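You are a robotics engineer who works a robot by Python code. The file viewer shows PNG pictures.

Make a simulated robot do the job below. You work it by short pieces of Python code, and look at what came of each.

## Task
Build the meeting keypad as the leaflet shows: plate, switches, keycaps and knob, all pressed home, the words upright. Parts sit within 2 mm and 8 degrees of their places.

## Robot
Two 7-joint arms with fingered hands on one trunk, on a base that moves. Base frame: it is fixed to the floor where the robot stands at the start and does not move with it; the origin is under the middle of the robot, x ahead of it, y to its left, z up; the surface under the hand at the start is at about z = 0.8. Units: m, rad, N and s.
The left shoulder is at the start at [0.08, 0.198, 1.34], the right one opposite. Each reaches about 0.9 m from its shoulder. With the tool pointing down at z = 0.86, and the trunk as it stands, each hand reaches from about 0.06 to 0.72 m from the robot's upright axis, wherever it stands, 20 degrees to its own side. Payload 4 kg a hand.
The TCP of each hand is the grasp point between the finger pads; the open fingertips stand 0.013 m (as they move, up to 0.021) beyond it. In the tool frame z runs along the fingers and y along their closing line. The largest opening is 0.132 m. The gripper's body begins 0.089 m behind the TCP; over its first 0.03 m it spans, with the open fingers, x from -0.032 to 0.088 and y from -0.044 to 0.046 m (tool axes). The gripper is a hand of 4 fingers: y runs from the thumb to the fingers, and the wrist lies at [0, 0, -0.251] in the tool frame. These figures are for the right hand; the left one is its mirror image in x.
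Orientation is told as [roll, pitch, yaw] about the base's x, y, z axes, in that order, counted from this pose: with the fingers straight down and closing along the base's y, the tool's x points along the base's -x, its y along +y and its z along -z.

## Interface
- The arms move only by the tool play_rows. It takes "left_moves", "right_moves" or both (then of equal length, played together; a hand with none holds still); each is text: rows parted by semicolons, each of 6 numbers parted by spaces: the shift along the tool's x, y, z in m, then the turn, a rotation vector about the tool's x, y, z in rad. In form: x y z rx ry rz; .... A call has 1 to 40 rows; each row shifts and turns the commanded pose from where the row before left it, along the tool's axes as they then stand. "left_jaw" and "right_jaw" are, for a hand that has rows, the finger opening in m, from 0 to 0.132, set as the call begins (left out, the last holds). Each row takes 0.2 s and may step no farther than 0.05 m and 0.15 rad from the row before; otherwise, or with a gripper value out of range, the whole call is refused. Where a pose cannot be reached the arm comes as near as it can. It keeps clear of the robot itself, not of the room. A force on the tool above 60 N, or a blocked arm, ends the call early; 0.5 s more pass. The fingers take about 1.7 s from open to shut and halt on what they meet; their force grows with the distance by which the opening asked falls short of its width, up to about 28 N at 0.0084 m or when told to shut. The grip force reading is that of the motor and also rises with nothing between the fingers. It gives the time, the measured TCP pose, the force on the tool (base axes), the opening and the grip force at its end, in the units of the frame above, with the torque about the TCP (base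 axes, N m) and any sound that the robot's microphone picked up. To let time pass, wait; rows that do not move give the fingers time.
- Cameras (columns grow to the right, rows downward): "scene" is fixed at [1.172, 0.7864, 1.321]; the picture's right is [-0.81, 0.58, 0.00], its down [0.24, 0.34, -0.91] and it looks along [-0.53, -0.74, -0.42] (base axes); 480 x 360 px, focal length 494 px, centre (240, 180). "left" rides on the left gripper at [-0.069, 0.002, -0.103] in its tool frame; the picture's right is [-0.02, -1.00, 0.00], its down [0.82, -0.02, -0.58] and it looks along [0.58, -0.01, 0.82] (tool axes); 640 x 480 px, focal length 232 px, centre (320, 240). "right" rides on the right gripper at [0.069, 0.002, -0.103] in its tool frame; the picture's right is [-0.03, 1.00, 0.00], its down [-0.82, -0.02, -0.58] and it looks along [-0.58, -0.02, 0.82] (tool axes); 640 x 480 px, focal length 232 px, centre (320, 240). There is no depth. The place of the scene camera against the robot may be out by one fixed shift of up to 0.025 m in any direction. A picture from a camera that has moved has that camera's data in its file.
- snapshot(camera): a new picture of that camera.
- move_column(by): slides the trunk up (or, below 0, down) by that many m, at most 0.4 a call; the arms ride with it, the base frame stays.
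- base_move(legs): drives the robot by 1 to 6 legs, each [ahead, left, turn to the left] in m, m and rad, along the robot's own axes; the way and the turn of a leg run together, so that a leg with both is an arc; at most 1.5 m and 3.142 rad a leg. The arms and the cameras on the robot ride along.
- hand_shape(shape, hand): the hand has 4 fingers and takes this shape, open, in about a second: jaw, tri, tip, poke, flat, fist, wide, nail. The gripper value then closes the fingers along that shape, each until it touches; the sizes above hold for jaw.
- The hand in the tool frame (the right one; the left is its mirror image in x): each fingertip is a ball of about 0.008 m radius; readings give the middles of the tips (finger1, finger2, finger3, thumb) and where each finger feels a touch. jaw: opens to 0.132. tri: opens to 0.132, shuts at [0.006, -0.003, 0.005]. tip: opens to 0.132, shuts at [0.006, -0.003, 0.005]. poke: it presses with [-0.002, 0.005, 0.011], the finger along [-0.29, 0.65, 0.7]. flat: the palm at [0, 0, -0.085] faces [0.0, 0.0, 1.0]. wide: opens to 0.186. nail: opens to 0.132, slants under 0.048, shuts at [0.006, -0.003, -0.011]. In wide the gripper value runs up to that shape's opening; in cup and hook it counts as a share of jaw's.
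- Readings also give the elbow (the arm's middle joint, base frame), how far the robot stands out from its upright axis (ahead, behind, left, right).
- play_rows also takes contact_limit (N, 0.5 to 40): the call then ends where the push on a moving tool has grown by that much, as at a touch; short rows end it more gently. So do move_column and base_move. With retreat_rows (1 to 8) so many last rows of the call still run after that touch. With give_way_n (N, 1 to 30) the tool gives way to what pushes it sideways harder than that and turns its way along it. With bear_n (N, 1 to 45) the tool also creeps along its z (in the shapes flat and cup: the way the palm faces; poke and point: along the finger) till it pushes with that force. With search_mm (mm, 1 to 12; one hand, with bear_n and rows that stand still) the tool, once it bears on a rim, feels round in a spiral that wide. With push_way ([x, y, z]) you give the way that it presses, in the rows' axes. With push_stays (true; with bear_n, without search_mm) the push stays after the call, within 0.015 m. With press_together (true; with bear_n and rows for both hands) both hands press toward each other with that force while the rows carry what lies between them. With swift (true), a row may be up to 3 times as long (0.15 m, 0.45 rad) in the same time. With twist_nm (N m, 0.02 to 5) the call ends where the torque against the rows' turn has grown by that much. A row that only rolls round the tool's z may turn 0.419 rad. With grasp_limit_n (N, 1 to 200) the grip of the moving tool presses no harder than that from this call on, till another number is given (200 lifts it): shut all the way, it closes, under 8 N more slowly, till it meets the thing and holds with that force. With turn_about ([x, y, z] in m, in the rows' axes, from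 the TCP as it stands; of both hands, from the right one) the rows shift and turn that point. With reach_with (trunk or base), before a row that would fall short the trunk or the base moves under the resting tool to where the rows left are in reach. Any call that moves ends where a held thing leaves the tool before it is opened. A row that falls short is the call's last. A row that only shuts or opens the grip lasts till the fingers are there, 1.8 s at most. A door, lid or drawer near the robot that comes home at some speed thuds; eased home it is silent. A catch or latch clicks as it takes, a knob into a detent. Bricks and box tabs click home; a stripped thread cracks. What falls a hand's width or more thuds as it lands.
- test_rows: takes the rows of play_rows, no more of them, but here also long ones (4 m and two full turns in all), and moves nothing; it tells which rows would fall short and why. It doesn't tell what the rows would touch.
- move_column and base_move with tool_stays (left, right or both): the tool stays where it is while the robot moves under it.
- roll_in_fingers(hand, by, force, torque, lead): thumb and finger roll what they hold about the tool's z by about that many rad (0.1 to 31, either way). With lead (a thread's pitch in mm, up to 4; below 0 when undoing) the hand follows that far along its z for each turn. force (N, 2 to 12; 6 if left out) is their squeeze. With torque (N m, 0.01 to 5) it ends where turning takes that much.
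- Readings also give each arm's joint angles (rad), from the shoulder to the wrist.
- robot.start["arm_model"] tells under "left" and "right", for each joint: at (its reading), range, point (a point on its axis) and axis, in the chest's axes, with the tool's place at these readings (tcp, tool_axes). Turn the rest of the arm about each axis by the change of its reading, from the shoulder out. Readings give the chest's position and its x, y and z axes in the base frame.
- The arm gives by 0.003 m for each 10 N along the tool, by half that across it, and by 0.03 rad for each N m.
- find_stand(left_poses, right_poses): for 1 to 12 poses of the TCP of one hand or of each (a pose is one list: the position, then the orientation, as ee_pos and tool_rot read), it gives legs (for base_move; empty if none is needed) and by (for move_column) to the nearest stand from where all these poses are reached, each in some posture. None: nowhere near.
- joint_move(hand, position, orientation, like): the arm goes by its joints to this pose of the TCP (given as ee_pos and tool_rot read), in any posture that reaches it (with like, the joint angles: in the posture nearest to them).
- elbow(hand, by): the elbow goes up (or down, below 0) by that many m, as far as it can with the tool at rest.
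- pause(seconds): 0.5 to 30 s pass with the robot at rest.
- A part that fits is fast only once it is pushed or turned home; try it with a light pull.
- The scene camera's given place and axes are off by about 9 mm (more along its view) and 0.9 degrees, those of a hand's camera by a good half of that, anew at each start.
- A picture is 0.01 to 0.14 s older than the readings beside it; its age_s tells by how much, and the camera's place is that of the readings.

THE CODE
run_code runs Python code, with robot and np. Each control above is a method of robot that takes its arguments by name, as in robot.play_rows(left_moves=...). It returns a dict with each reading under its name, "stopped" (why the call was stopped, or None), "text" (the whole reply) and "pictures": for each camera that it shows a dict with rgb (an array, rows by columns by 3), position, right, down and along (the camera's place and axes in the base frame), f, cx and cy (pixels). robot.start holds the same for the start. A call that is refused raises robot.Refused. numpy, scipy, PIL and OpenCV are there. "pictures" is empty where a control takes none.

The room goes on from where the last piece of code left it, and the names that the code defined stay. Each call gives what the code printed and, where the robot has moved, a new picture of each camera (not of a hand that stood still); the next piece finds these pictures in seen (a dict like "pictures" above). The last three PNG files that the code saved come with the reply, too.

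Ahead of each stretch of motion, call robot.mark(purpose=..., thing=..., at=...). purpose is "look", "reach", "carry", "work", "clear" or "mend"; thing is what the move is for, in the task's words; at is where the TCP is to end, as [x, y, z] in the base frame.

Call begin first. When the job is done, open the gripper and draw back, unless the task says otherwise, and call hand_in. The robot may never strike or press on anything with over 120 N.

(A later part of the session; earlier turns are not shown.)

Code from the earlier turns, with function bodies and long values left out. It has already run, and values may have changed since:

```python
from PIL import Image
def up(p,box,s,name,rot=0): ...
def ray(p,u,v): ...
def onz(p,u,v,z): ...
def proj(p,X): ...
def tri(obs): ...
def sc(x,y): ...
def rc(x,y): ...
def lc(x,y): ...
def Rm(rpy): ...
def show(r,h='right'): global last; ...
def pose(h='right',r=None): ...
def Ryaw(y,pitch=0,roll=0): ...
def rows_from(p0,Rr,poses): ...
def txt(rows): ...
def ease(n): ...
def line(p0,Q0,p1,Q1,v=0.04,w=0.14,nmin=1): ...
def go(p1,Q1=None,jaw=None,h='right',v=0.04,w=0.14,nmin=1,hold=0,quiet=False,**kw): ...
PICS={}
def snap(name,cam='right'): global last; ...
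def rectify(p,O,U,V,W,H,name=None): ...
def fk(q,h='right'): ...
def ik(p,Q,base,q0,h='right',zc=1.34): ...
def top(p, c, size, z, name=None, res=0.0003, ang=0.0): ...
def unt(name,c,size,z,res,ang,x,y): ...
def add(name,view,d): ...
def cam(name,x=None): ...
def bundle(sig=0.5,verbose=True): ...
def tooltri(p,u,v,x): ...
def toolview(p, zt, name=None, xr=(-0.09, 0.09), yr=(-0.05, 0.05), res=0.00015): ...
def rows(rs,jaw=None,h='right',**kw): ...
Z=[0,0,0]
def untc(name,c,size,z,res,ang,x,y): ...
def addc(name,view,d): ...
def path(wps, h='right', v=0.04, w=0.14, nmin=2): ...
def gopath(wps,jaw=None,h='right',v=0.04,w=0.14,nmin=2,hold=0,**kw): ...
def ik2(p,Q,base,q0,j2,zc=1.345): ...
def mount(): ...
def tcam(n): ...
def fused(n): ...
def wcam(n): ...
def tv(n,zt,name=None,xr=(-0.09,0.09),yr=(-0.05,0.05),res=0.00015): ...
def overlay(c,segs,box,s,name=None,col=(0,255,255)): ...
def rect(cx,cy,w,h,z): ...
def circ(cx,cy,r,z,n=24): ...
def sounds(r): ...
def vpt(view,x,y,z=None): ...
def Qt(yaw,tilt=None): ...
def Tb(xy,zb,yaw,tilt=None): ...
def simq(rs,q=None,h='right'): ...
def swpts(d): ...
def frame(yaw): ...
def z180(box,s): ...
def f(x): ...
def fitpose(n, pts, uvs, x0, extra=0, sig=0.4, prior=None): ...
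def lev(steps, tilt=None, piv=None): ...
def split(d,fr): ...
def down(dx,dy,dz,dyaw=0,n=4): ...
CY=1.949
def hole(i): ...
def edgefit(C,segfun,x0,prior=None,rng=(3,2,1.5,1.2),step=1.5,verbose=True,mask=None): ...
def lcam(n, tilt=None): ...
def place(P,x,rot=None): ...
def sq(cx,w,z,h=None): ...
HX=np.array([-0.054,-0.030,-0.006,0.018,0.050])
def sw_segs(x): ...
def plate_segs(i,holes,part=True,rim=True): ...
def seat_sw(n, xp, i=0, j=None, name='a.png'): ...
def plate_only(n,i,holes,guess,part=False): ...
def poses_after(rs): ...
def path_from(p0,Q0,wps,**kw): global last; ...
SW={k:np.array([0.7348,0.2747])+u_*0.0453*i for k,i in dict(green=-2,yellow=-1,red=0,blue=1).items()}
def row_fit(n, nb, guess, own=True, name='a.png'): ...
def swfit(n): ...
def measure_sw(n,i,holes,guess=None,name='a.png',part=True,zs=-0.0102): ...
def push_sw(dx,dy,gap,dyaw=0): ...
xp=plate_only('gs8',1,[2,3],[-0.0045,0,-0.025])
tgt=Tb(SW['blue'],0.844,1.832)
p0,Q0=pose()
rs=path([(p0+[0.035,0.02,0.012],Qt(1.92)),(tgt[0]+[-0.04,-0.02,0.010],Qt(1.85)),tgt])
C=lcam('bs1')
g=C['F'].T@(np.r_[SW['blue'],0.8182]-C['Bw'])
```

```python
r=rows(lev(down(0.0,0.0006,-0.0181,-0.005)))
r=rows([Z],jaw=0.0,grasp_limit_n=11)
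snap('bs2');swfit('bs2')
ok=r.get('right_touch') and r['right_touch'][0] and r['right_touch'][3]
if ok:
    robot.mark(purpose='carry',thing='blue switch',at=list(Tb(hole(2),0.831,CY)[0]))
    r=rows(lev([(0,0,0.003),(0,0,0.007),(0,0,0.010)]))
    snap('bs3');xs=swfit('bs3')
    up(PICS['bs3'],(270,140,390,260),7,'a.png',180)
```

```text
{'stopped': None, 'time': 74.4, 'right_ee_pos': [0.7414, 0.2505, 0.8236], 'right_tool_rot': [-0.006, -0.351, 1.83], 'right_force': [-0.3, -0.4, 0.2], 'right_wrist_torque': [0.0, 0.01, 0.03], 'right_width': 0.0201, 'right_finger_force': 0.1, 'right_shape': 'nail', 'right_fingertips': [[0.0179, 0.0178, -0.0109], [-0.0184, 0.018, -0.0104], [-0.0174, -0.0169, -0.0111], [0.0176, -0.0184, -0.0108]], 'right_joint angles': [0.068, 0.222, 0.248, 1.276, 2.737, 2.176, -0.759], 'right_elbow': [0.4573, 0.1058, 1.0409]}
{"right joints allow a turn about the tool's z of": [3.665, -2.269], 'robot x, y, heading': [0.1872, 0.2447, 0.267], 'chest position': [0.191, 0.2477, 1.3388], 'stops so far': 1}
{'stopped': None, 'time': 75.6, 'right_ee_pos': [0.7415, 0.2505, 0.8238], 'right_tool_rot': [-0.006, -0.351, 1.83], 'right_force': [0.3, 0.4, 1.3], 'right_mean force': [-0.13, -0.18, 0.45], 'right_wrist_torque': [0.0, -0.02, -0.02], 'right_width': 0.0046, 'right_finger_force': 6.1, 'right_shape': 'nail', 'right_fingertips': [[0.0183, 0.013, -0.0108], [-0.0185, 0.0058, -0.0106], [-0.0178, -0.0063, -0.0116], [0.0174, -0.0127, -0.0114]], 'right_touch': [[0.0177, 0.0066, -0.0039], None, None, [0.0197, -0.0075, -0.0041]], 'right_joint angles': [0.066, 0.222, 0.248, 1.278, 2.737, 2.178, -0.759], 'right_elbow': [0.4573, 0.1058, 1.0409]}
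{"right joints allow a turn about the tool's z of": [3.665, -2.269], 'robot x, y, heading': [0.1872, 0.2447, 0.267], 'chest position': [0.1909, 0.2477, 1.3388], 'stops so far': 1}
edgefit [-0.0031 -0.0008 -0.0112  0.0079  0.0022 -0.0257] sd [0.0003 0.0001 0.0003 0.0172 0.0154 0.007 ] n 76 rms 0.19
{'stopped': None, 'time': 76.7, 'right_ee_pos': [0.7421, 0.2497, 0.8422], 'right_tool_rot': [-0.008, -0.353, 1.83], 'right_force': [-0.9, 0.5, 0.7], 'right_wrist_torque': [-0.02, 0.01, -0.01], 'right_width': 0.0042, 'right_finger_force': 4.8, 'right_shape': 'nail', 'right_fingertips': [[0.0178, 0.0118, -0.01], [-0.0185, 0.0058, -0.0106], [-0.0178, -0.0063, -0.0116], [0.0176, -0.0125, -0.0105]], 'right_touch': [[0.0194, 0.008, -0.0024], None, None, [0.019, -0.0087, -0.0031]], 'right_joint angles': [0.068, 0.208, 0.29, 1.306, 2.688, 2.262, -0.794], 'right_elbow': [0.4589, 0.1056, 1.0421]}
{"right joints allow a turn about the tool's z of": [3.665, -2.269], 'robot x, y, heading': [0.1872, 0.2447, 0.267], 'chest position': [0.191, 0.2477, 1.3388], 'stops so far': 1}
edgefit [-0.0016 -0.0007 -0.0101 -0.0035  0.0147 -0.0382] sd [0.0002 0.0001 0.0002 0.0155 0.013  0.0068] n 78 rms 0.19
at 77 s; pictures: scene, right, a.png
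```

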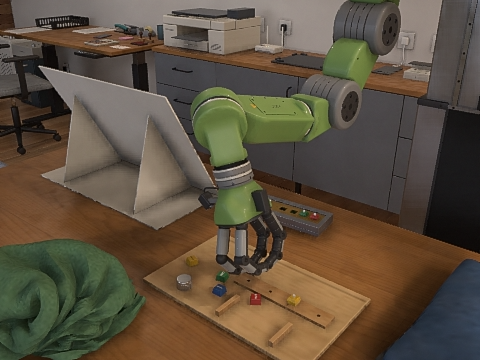

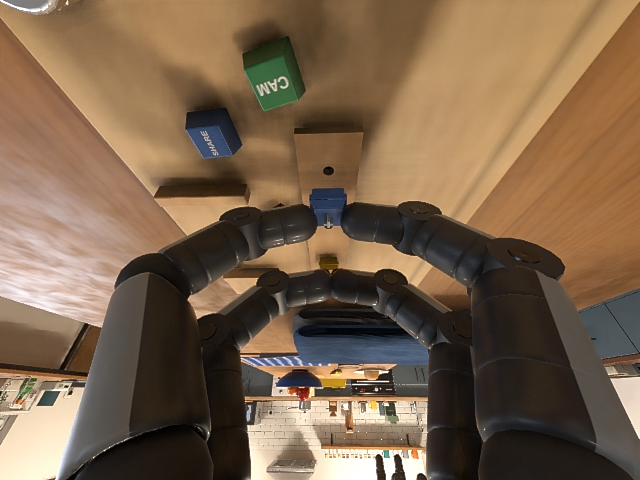

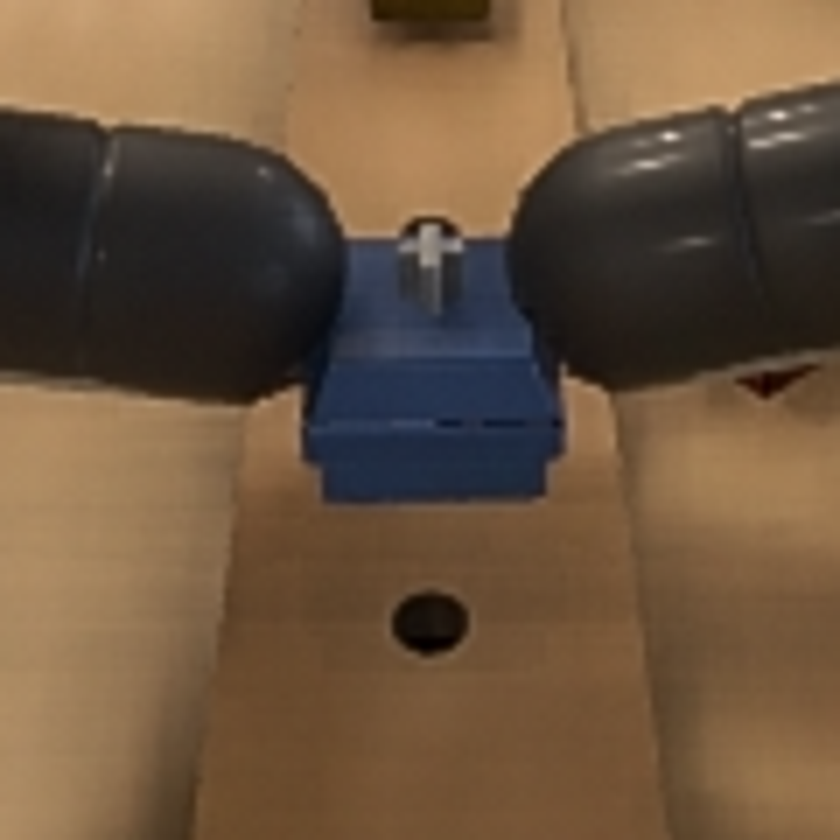

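```python
CASE=np.array([0.5267,0.1246])+frame(CY)[:2,0]*0.030
tgt=Tb(hole(2)+frame(CY)[:2,0]*0.0013,0.843,CY)
p0,Q0=pose()
rs=path([(p0+[-0.035,-0.02,0.010],Qt(1.85)),(tgt[0]+[0.05,0.025,0.016],Qt(1.925)),tgt]);qs=simq(rs);print(len(rs),np.round(qs[-1],2))
assert qs[:,1].min()>-0.7
r=rows(rs)
xp,xs,d=measure_sw('bs4',2,[3])
```

```text
9 [ 0.42 -0.61  0.6   1.83  2.38  2.64 -1.51]
{'stopped': None, 'time': 78.9, 'right_ee_pos': [0.5299, 0.1203, 0.8386], 'right_tool_rot': [0.0, -0.353, 1.945], 'right_force': [0.5, -0.6, 0.0], 'right_wrist_torque': [-0.03, -0.02, 0.01], 'right_width': 0.0039, 'right_finger_force': 5.0, 'right_shape': 'nail', 'right_fingertips': [[0.0178, 0.0118, -0.01], [-0.0183, 0.0056, -0.0119], [-0.0175, -0.0058, -0.0122], [0.0176, -0.0125, -0.0105]], 'right_touch': [[0.0174, 0.0065, -0.0033], None, None, [0.0198, -0.009, -0.0034]], 'right_joint angles': [0.419, -0.607, 0.611, 1.82, 2.384, 2.628, -1.508], 'right_elbow': [0.2595, 0.0862, 1.0354]}
{"right joints allow a turn about the tool's z of": [4.538, -1.571], 'robot x, y, heading': [0.1872, 0.2447, 0.267], 'chest position': [0.1907, 0.2478, 1.3391], 'stops so far': 1}
edgefit [-0.0008 -0.0002 -0.023   0.0011  0.0144  0.0712] sd [0.0001 0.     0.0001 0.0014 0.     0.0001] n 294 rms 0.25
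edgefit [-0.0012 -0.0004 -0.0102 -0.0409  0.0214 -0.0346] sd [0.0002 0.0001 0.0002 0.0183 0.0168 0.0078] n 75 rms 0.32
hole - switch bottom [ 0.0002  0.0002 -0.0078] world yaw change -0.04200821701179741 B [0.5361 0.1013 0.8429] hole world [0.536  0.1021 0.8199]
at 79 s; pictures: scene, right, a.png
```

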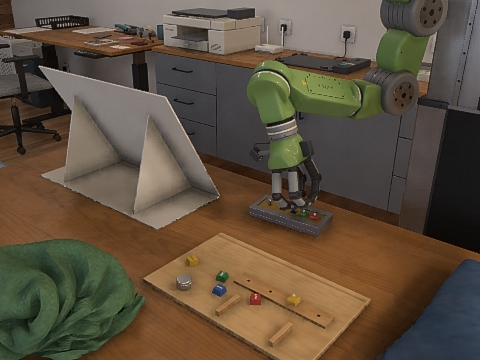

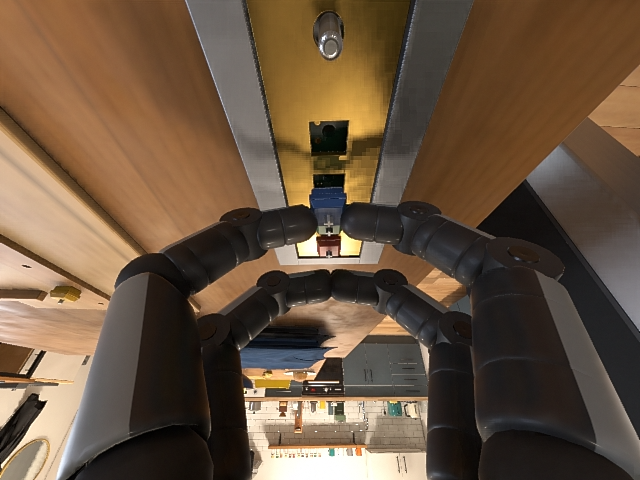

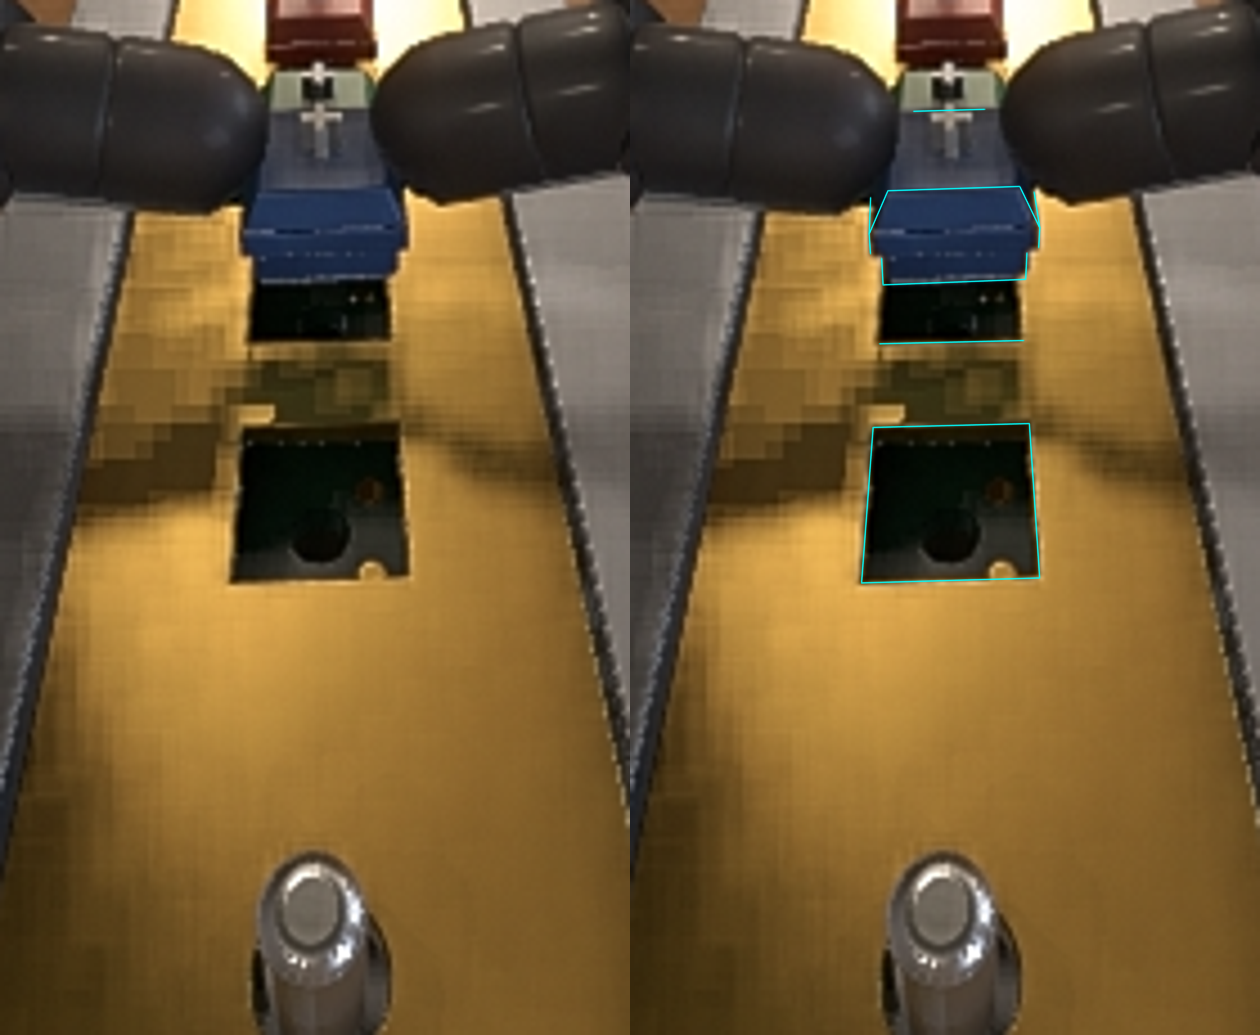

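```python
robot.mark(purpose='work',thing='blue switch',at=list(Tb(hole(2),0.8305,CY)[0]))
def push_sw(dx,dy,gap,dyaw=0,ff=0.0014):
    st=[(dx*.6,dy*.6,-(gap-0.0035)*.5,dyaw*.6),(dx*.4,dy*.4,-(gap-0.0035)*.5,dyaw*.4),(0,0,-0.0015)]+[(ff/7,0,-0.0015)]*7+[(0.00005,0,-0.001)]*4
    return rows(lev(st),contact_limit=19,grasp_limit_n=9)
r=push_sw(0.0003,0.0002,0.0078,-0.008)
xp=plate_only('bs5',2,[3],[-0.0008,0,-0.0095]);seat_sw('bs5',xp,2)
```

```text
{'stopped': None, 'time': 82.1, 'right_ee_pos': [0.5296, 0.1203, 0.825], 'right_tool_rot': [0.0, -0.344, 1.938], 'right_force': [-2.5, 4.6, 14.5], 'right_wrist_torque': [-0.31, -0.1, -0.01], 'right_width': 0.0062, 'right_finger_force': 8.7, 'right_shape': 'nail', 'right_fingertips': [[0.0178, 0.0129, -0.0107], [-0.0183, 0.0056, -0.0119], [-0.0175, -0.0058, -0.0122], [0.0177, -0.0127, -0.012]], 'right_touch': [[0.0181, 0.0074, -0.0047], None, None, [0.0186, -0.008, -0.0052]], 'right_joint angles': [0.419, -0.576, 0.543, 1.822, 2.447, 2.541, -1.442], 'right_elbow': [0.2556, 0.0863, 1.0294]}
{"right joints allow a turn about the tool's z of": [4.538, -1.571], 'robot x, y, heading': [0.1872, 0.2448, 0.267], 'chest position': [0.1892, 0.2486, 1.3401], 'heard': 'snap', 'stops so far': 1}
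edgefit [-0.0007 -0.     -0.0087 -0.0107  0.0147  0.0713] sd [0.0001 0.     0.0001 0.0012 0.     0.0001] n 284 rms 0.22
B [0.5361 0.1016 0.829 ] hole world [0.5359 0.1023 0.8202]
edgefit [ 0.0003 -0.0002] sd [0.     0.0001] n 58 rms 0.4
at 82 s; pictures: scene, right, a.png
```

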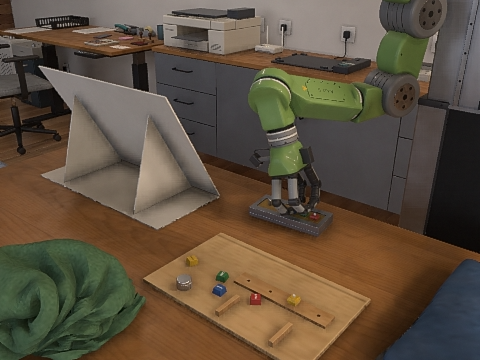

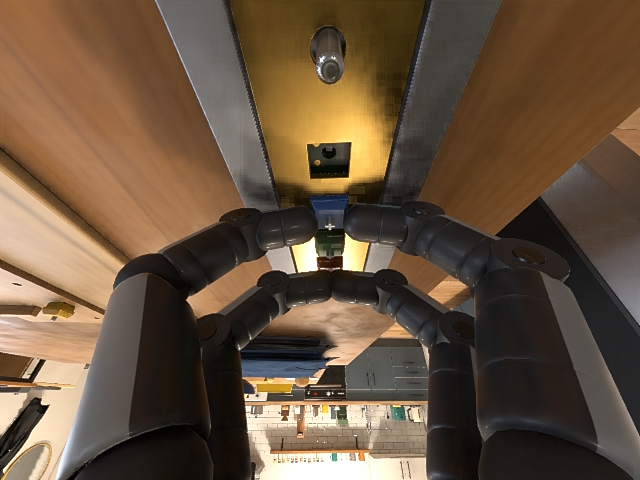

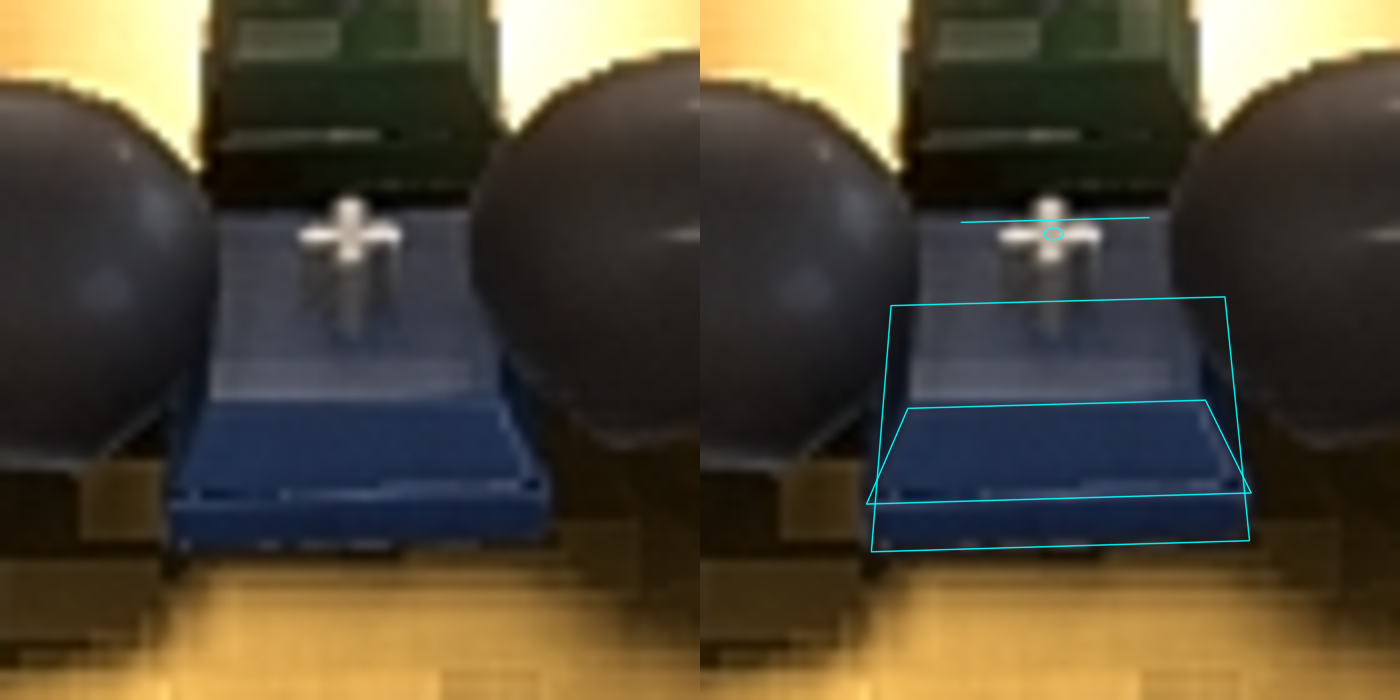

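```python
robot.mark(purpose='clear',thing='blue switch',at=list(Tb(hole(2),0.845,CY)[0]))
r=rows(lev([(-0.001,0,0.004),(0,0,0.005),(0,0,0.011)]),jaw=0.018)
snap('bs6')
tgt=Tb(SW['yellow'],0.844,1.832)
robot.mark(purpose='reach',thing='yellow switch',at=list(Tb(SW['yellow'],0.828,1.83)[0]))
p0,Q0=pose()
rs=path([(p0+[0.03,0.03,0.014],Qt(1.92)),(tgt[0]+[-0.035,-0.035,0.010],Qt(1.85)),tgt]);print(np.round(simq(rs)[-1],2))
r=rows(rs)
snap('ys1');C=lcam('ys1');g=C['F'].T@(np.r_[SW['yellow'],0.8182]-C['Bw']);print(g)
x=row_fit('ys1',[0],g)
up(PICS['bs6'],(280,140,380,270),8,'b.png',180)
```

```text
{'stopped': None, 'time': 83.2, 'right_ee_pos': [0.5294, 0.1207, 0.8412], 'right_tool_rot': [0.003, -0.35, 1.936], 'right_force': [-0.4, -0.4, 0.0], 'right_wrist_torque': [0.0, 0.0, 0.0], 'right_width': 0.0164, 'right_finger_force': 0.1, 'right_shape': 'nail', 'right_fingertips': [[0.0179, 0.0168, -0.0105], [-0.0181, 0.0157, -0.0125], [-0.0174, -0.0145, -0.0116], [0.0181, -0.0173, -0.0109]], 'right_joint angles': [0.419, -0.609, 0.616, 1.822, 2.379, 2.635, -1.503], 'right_elbow': [0.2613, 0.086, 1.0359]}
{"right joints allow a turn about the tool's z of": [4.538, -1.571], 'robot x, y, heading': [0.1872, 0.2446, 0.267], 'chest position': [0.1897, 0.2475, 1.3388], 'stops so far': 1}
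[-0.13  0.25  0.24  1.3   2.75  2.14 -0.54]
{'stopped': None, 'time': 85.9, 'right_ee_pos': [0.7152, 0.3395, 0.8373], 'right_tool_rot': [0.005, -0.351, 1.838], 'right_force': [-0.4, -0.4, -0.6], 'right_wrist_torque': [0.01, 0.02, 0.0], 'right_width': 0.0177, 'right_finger_force': 0.0, 'right_shape': 'nail', 'right_fingertips': [[0.0179, 0.0168, -0.0105], [-0.0178, 0.0173, -0.0106], [-0.0173, -0.0175, -0.0106], [0.0178, -0.0168, -0.0097]], 'right_joint angles': [-0.136, 0.237, 0.253, 1.297, 2.749, 2.149, -0.546], 'right_elbow': [0.4566, 0.1353, 1.0445]}
{"right joints allow a turn about the tool's z of": [3.491, -2.443], 'robot x, y, heading': [0.1872, 0.2447, 0.267], 'chest position': [0.1925, 0.2483, 1.3402], 'stops so far': 1}
[ 0.002  -0.0023 -0.0235]
edgefit [ 0.0014 -0.002  -0.0243 -0.0025] sd [0.0003 0.     0.0003 0.0074] n 79 rms 0.22
B [0.7204 0.3198 0.8417] switch world [0.7227 0.319  0.8174]
at 86 s; pictures: scene, right, a.png, b.png
```

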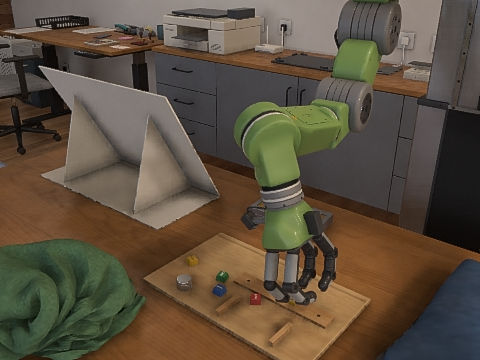

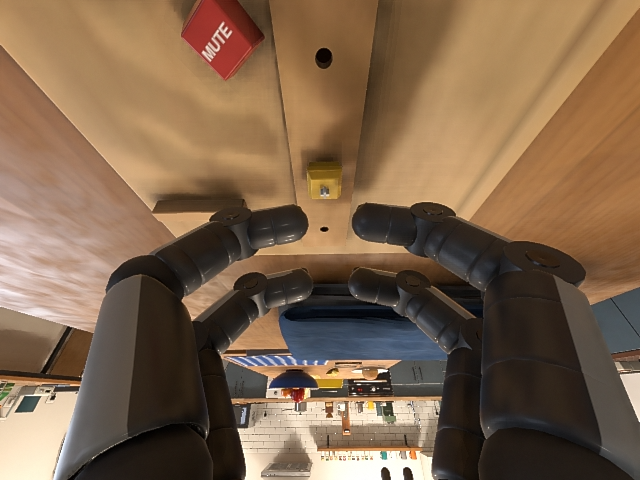

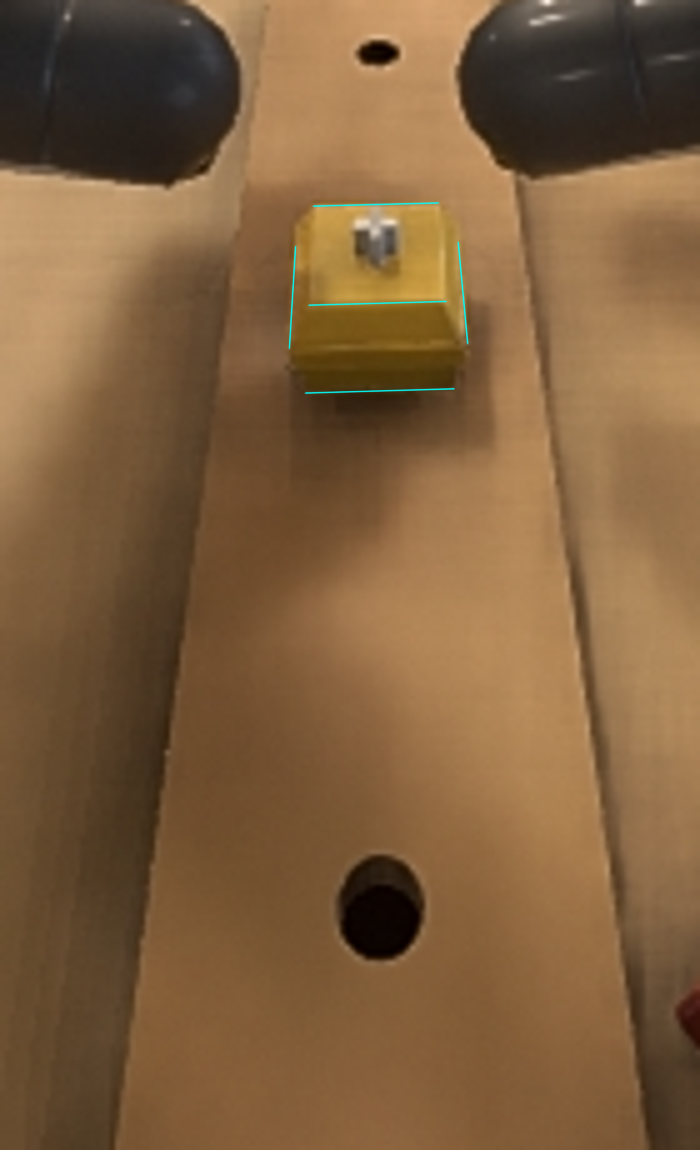

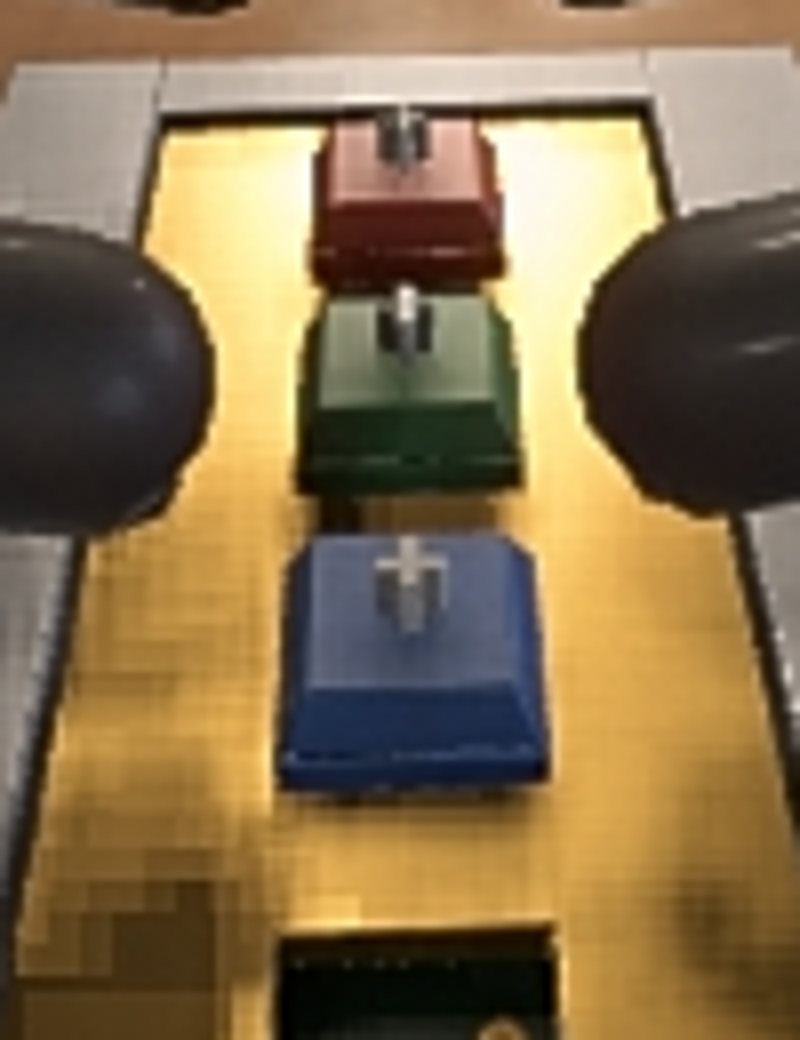

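```python
r=rows(lev(down(0.0016,-0.0016,-0.0139,-0.003)))
r=rows([Z],jaw=0.0,grasp_limit_n=8)
snap('ys2');swfit('ys2')
ok=r.get('right_touch') and r['right_touch'][0] and r['right_touch'][3]
if ok:
    robot.mark(purpose='carry',thing='yellow switch',at=list(Tb(hole(3),0.831,CY)[0]))
    r=rows(lev([(0,0,0.003),(0,0,0.007),(0,0,0.010)]))
    snap('ys3');xs=swfit('ys3')
    up(PICS['ys3'],(270,140,390,260),7,'a.png',180)
```

```text
{'stopped': None, 'time': 86.9, 'right_ee_pos': [0.718, 0.3366, 0.8246], 'right_tool_rot': [0.005, -0.351, 1.838], 'right_force': [0.3, -0.5, 1.2], 'right_wrist_torque': [0.0, 0.02, 0.03], 'right_width': 0.0177, 'right_finger_force': 0.0, 'right_shape': 'nail', 'right_fingertips': [[0.0179, 0.0168, -0.0105], [-0.0178, 0.0173, -0.0106], [-0.0173, -0.0175, -0.0106], [0.0178, -0.0168, -0.0097]], 'right_joint angles': [-0.129, 0.251, 0.225, 1.267, 2.784, 2.087, -0.531], 'right_elbow': [0.4576, 0.1348, 1.0442]}
{"right joints allow a turn about the tool's z of": [3.491, -2.443], 'robot x, y, heading': [0.1872, 0.2447, 0.267], 'chest position': [0.1922, 0.2481, 1.3402], 'stops so far': 1}
{'stopped': None, 'time': 88.0, 'right_ee_pos': [0.7181, 0.3366, 0.8248], 'right_tool_rot': [0.003, -0.351, 1.838], 'right_force': [-0.2, 0.6, 0.1], 'right_mean force': [-0.02, -0.21, 0.64], 'right_wrist_torque': [-0.05, 0.0, -0.01], 'right_width': 0.0049, 'right_finger_force': 7.4, 'right_shape': 'nail', 'right_fingertips': [[0.0178, 0.0131, -0.0103], [-0.0177, 0.0073, -0.0112], [-0.0179, -0.0071, -0.0108], [0.0179, -0.0127, -0.0095]], 'right_touch': [[0.0185, 0.0067, -0.0035], None, None, [0.0188, -0.0083, -0.0033]], 'right_joint angles': [-0.129, 0.251, 0.225, 1.269, 2.782, 2.087, -0.531], 'right_elbow': [0.4576, 0.1348, 1.0442]}
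{"right joints allow a turn about the tool's z of": [3.491, -2.443], 'robot x, y, heading': [0.1872, 0.2447, 0.267], 'chest position': [0.1923, 0.2481, 1.3402], 'stops so far': 1}
edgefit [-0.0033  0.0001 -0.013  -0.0409  0.0628 -0.1062] sd [0.0004 0.0002 0.0004 0.0233 0.0194 0.0101] n 74 rms 0.36
{'stopped': None, 'time': 89.1, 'right_ee_pos': [0.7173, 0.3368, 0.8443], 'right_tool_rot': [0.001, -0.351, 1.837], 'right_force': [-0.5, 0.9, 0.2], 'right_wrist_torque': [-0.04, -0.01, -0.02], 'right_width': 0.0039, 'right_finger_force': 8.3, 'right_shape': 'nail', 'right_fingertips': [[0.0184, 0.0119, -0.0094], [-0.0182, 0.0065, -0.0126], [-0.0181, -0.0067, -0.0124], [0.0179, -0.0127, -0.0095]], 'right_touch': [[0.0179, 0.007, -0.0034], None, None, [0.0194, -0.0075, -0.004]], 'right_joint angles': [-0.131, 0.234, 0.267, 1.304, 2.735, 2.175, -0.56], 'right_elbow': [0.457, 0.1364, 1.047]}
{"right joints allow a turn about the tool's z of": [3.491, -2.443], 'robot x, y, heading': [0.1872, 0.2447, 0.267], 'chest position': [0.1921, 0.2481, 1.3402], 'stops so far': 1}
edgefit [-0.0016 -0.0003 -0.0108 -0.005  -0.0478 -0.0201] sd [0.0003 0.0001 0.0004 0.0178 0.0172 0.0098] n 77 rms 0.41
at 89 s; pictures: scene, right, a.png
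```

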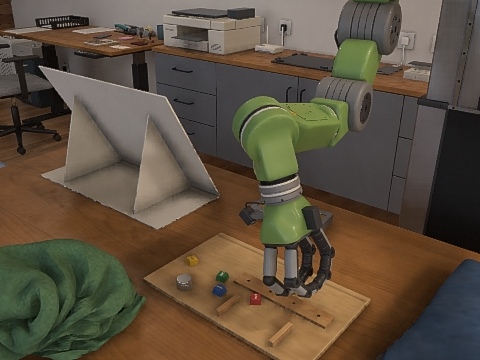

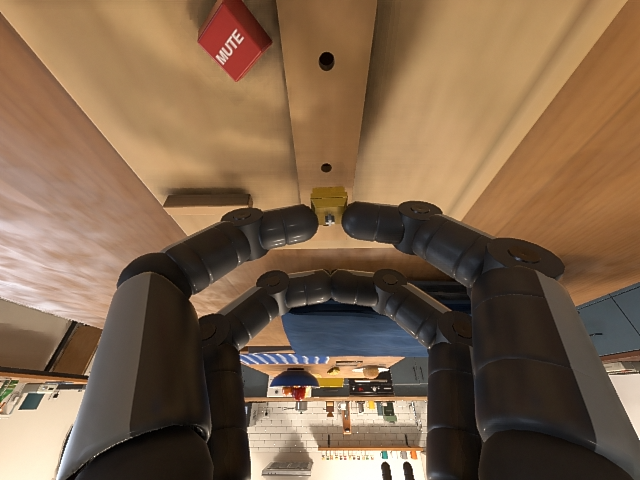

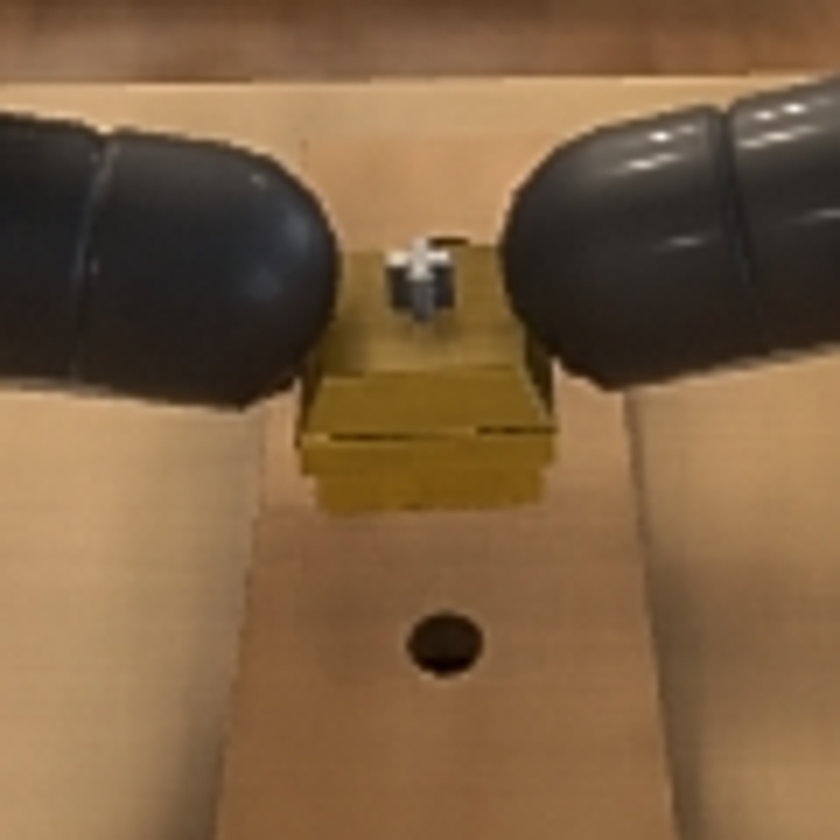

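```python
tgt=Tb(hole(3)+frame(CY)[:2,0]*0.0008,0.8435,CY)
p0,Q0=pose()
rs=path([(p0+[-0.03,-0.035,0.010],Qt(1.85)),(tgt[0]+[0.045,0.035,0.016],Qt(1.925)),tgt]);qs=simq(rs);print(len(rs),np.round(qs[-1],2))
assert qs[:,1].min()>-0.7
r=rows(rs)
def plate_segs(i,holes,part=True,rim=True):
    def fn(x):
        sg=[]
        for j in holes: sg+=sq(HX[j]-HX[i],x[4],0)
        if part: sg+=[sq(0,x[4],0)[1]]
        if rim:
            for sy in(-1,1): sg.append(([0.0,sy*x[5]/2,0.0025],[min(0.050,0.075-HX[i]),sy*x[5]/2,0.0025]))
        if i>=3:
            sg.append(([0.0795-HX[i],-0.03,0.0025],[0.0795-HX[i],0.03,0.0025]))
            sg.append(([0.0702-HX[i],-0.018,0.0015],[0.0702-HX[i],0.018,0.0015]))
        return place(np.array(sg).reshape(-1,3),x).reshape(-1,2,3)
    return fn
xp,xs,d=measure_sw('ys4',3,[])
C=lcam('ys4')
Image.fromarray(overlay(C,list(plate_segs(3,[])(xp))+[place(circ(0.032,0,0.0042,0),xp)],np.array((170,0,490,240)),4)).rotate(180).save('b.png')
```

```text
11 [ 0.5  -0.61  0.69  1.74  2.33  2.68 -1.64]
{'stopped': None, 'time': 91.8, 'right_ee_pos': [0.5382, 0.0995, 0.8389], 'right_tool_rot': [0.003, -0.352, 1.942], 'right_force': [0.1, 0.1, -0.3], 'right_wrist_torque': [0.02, 0.01, 0.03], 'right_width': 0.004, 'right_finger_force': 7.5, 'right_shape': 'nail', 'right_fingertips': [[0.0184, 0.0119, -0.0094], [-0.0182, 0.0065, -0.0126], [-0.0181, -0.0067, -0.0124], [0.0179, -0.0127, -0.0095]], 'right_touch': [[0.0192, 0.0063, -0.0037], None, None, [0.0199, -0.0085, -0.0033]], 'right_joint angles': [0.492, -0.609, 0.679, 1.747, 2.342, 2.662, -1.609], 'right_elbow': [0.2698, 0.0874, 1.0397]}
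{"right joints allow a turn about the tool's z of": [4.712, -1.396], 'robot x, y, heading': [0.1872, 0.2447, 0.267], 'chest position': [0.1905, 0.2457, 1.3396], 'stops so far': 1}
edgefit [ 0.0016 -0.0005 -0.0228  0.0002  0.0146  0.071 ] sd [0.     0.     0.0001 0.0015 0.0001 0.0001] n 260 rms 0.35
edgefit [-0.0009 -0.0004 -0.0105 -0.0146 -0.0092 -0.0341] sd [0.0003 0.0001 0.0003 0.0169 0.0154 0.0084] n 73 rms 0.29
hole - switch bottom [ 0.0024 -0.0001 -0.0073] world yaw change -0.014769870315937121 B [0.5449 0.0803 0.8436] hole world [0.5459 0.0789 0.8208]
at 92 s; pictures: scene, right, a.png, b.png
```

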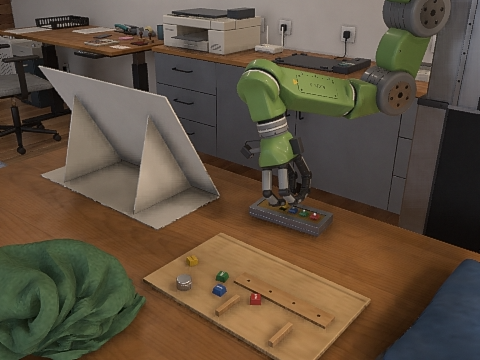

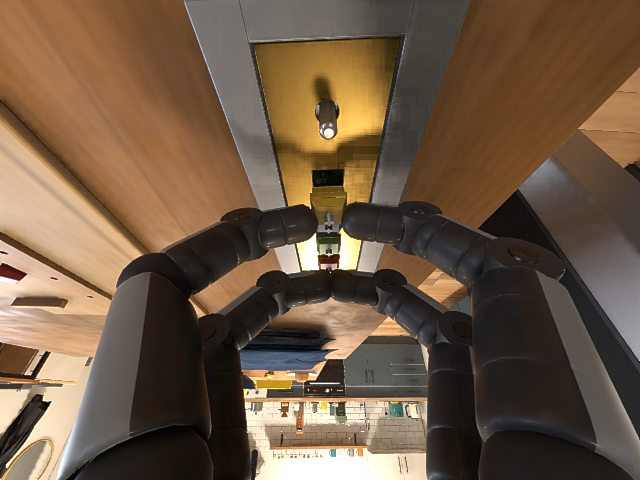

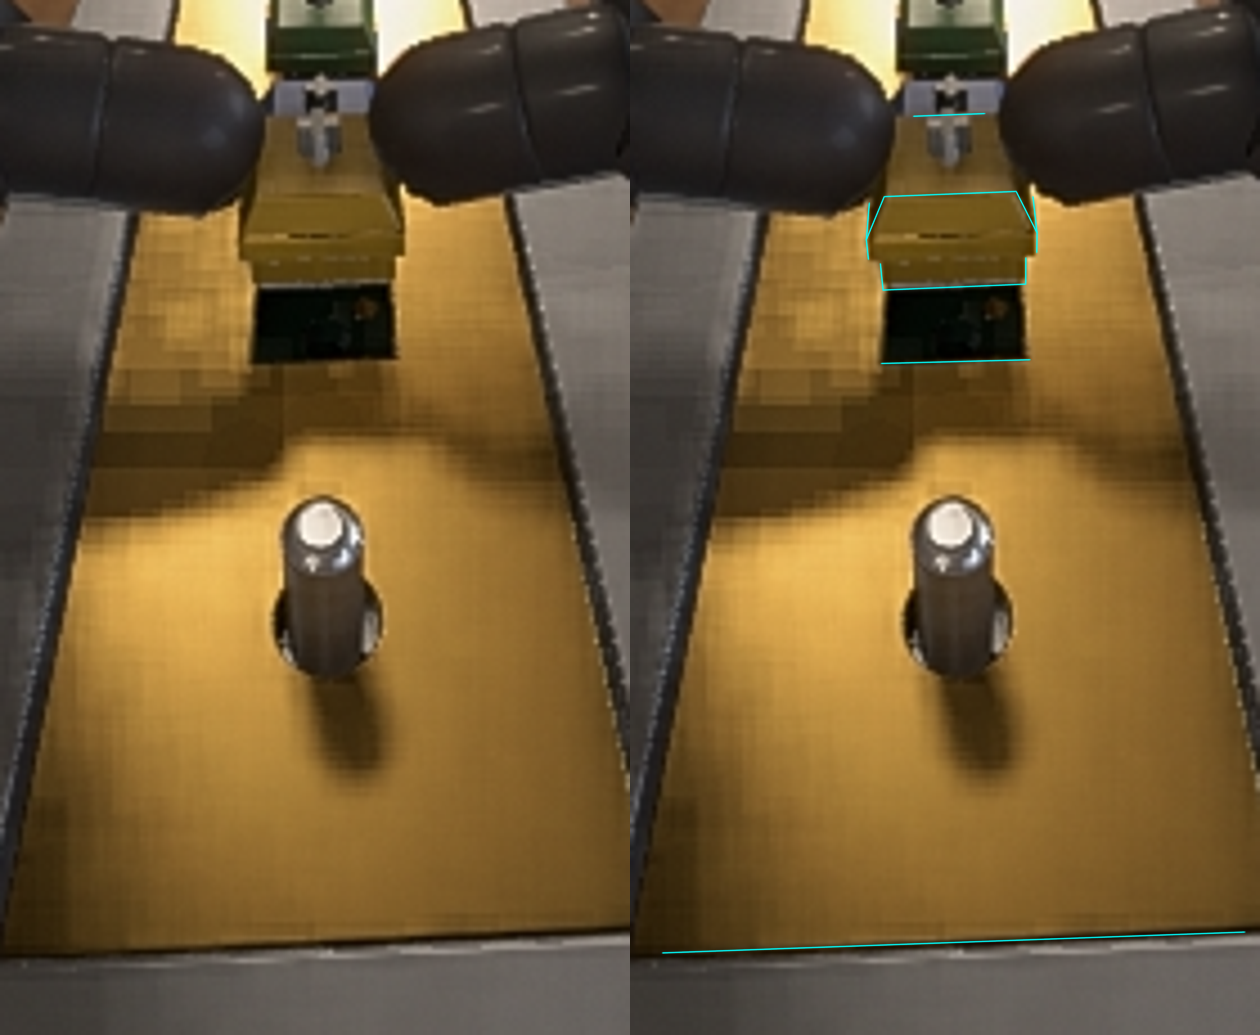

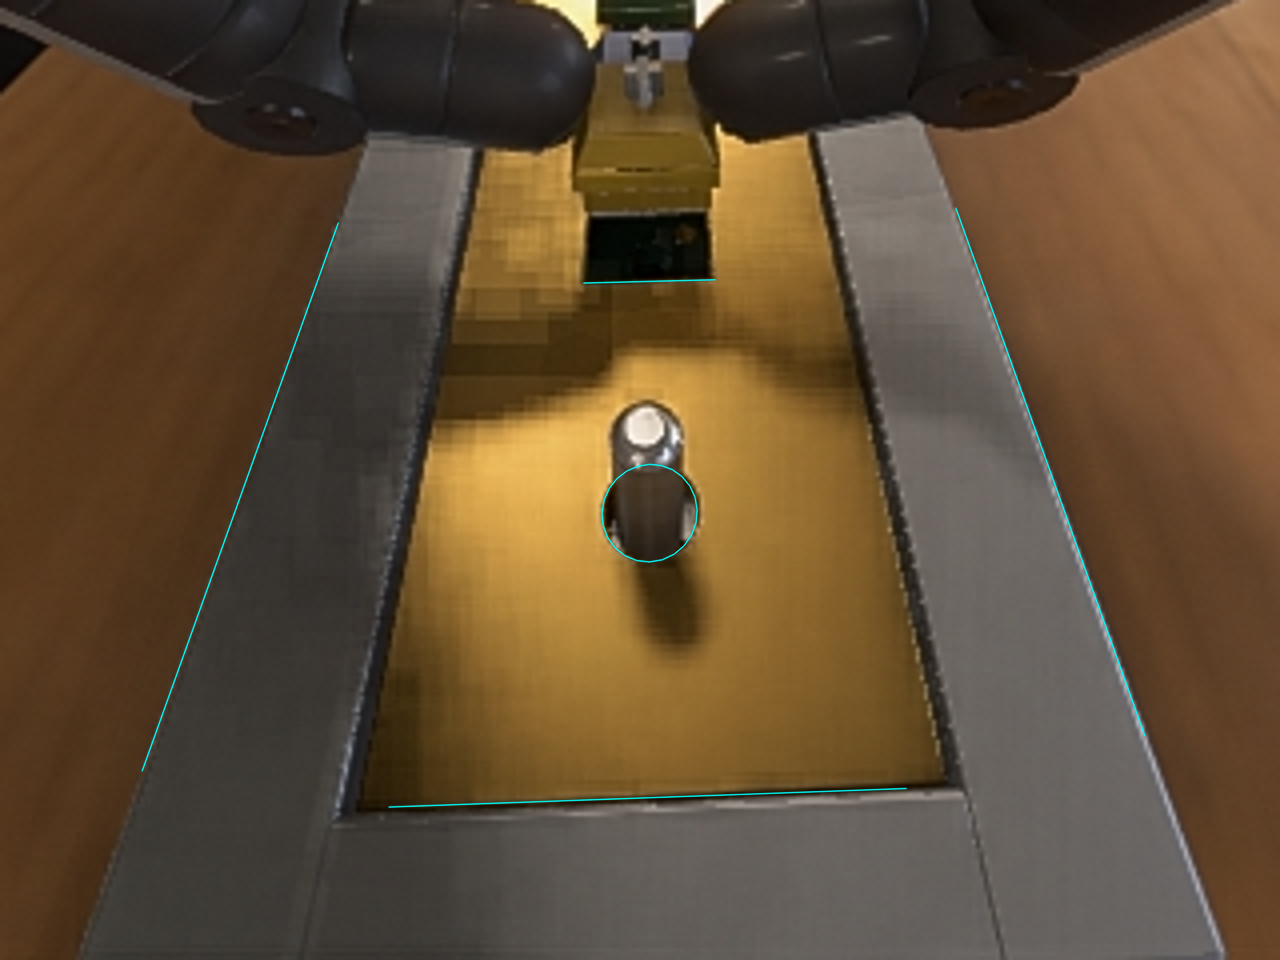

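```python
robot.mark(purpose='work',thing='yellow switch',at=list(Tb(hole(3),0.8305,CY)[0]))
r=push_sw(0.0024,-0.0001,0.0074,-0.004,ff=0.001)
xp=plate_only('ys5',3,[],[-0.0004,0,-0.009]);seat_sw('ys5',xp,3)
```

```text
{'stopped': None, 'time': 95.0, 'right_ee_pos': [0.538, 0.0983, 0.8257], 'right_tool_rot': [-0.004, -0.34, 1.942], 'right_force': [-4.5, 5.3, 15.9], 'right_wrist_torque': [-0.29, -0.11, -0.01], 'right_width': 0.0058, 'right_finger_force': 9.4, 'right_shape': 'nail', 'right_fingertips': [[0.0182, 0.0136, -0.0107], [-0.0182, 0.0065, -0.0126], [-0.0181, -0.0067, -0.0124], [0.018, -0.0127, -0.0111]], 'right_touch': [[0.0175, 0.0081, -0.0046], None, None, [0.019, -0.0075, -0.0041]], 'right_joint angles': [0.499, -0.569, 0.609, 1.744, 2.402, 2.578, -1.559], 'right_elbow': [0.2693, 0.0893, 1.0319]}
{"right joints allow a turn about the tool's z of": [4.712, -1.396], 'robot x, y, heading': [0.1872, 0.2447, 0.267], 'chest position': [0.1869, 0.2497, 1.3392], 'heard': 'snap', 'stops so far': 1}
edgefit [-0.0004 -0.0001 -0.0073 -0.011   0.0146  0.0697] sd [0.     0.     0.0002 0.0004 0.0001 0.0002] n 452 rms 0.42
B [0.5449 0.0789 0.8296] hole world [0.5449 0.0793 0.8223]
edgefit [-0.0005 -0.0003] sd [0.     0.0001] n 60 rms 0.39
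at 95 s; pictures: scene, right, a.png
```

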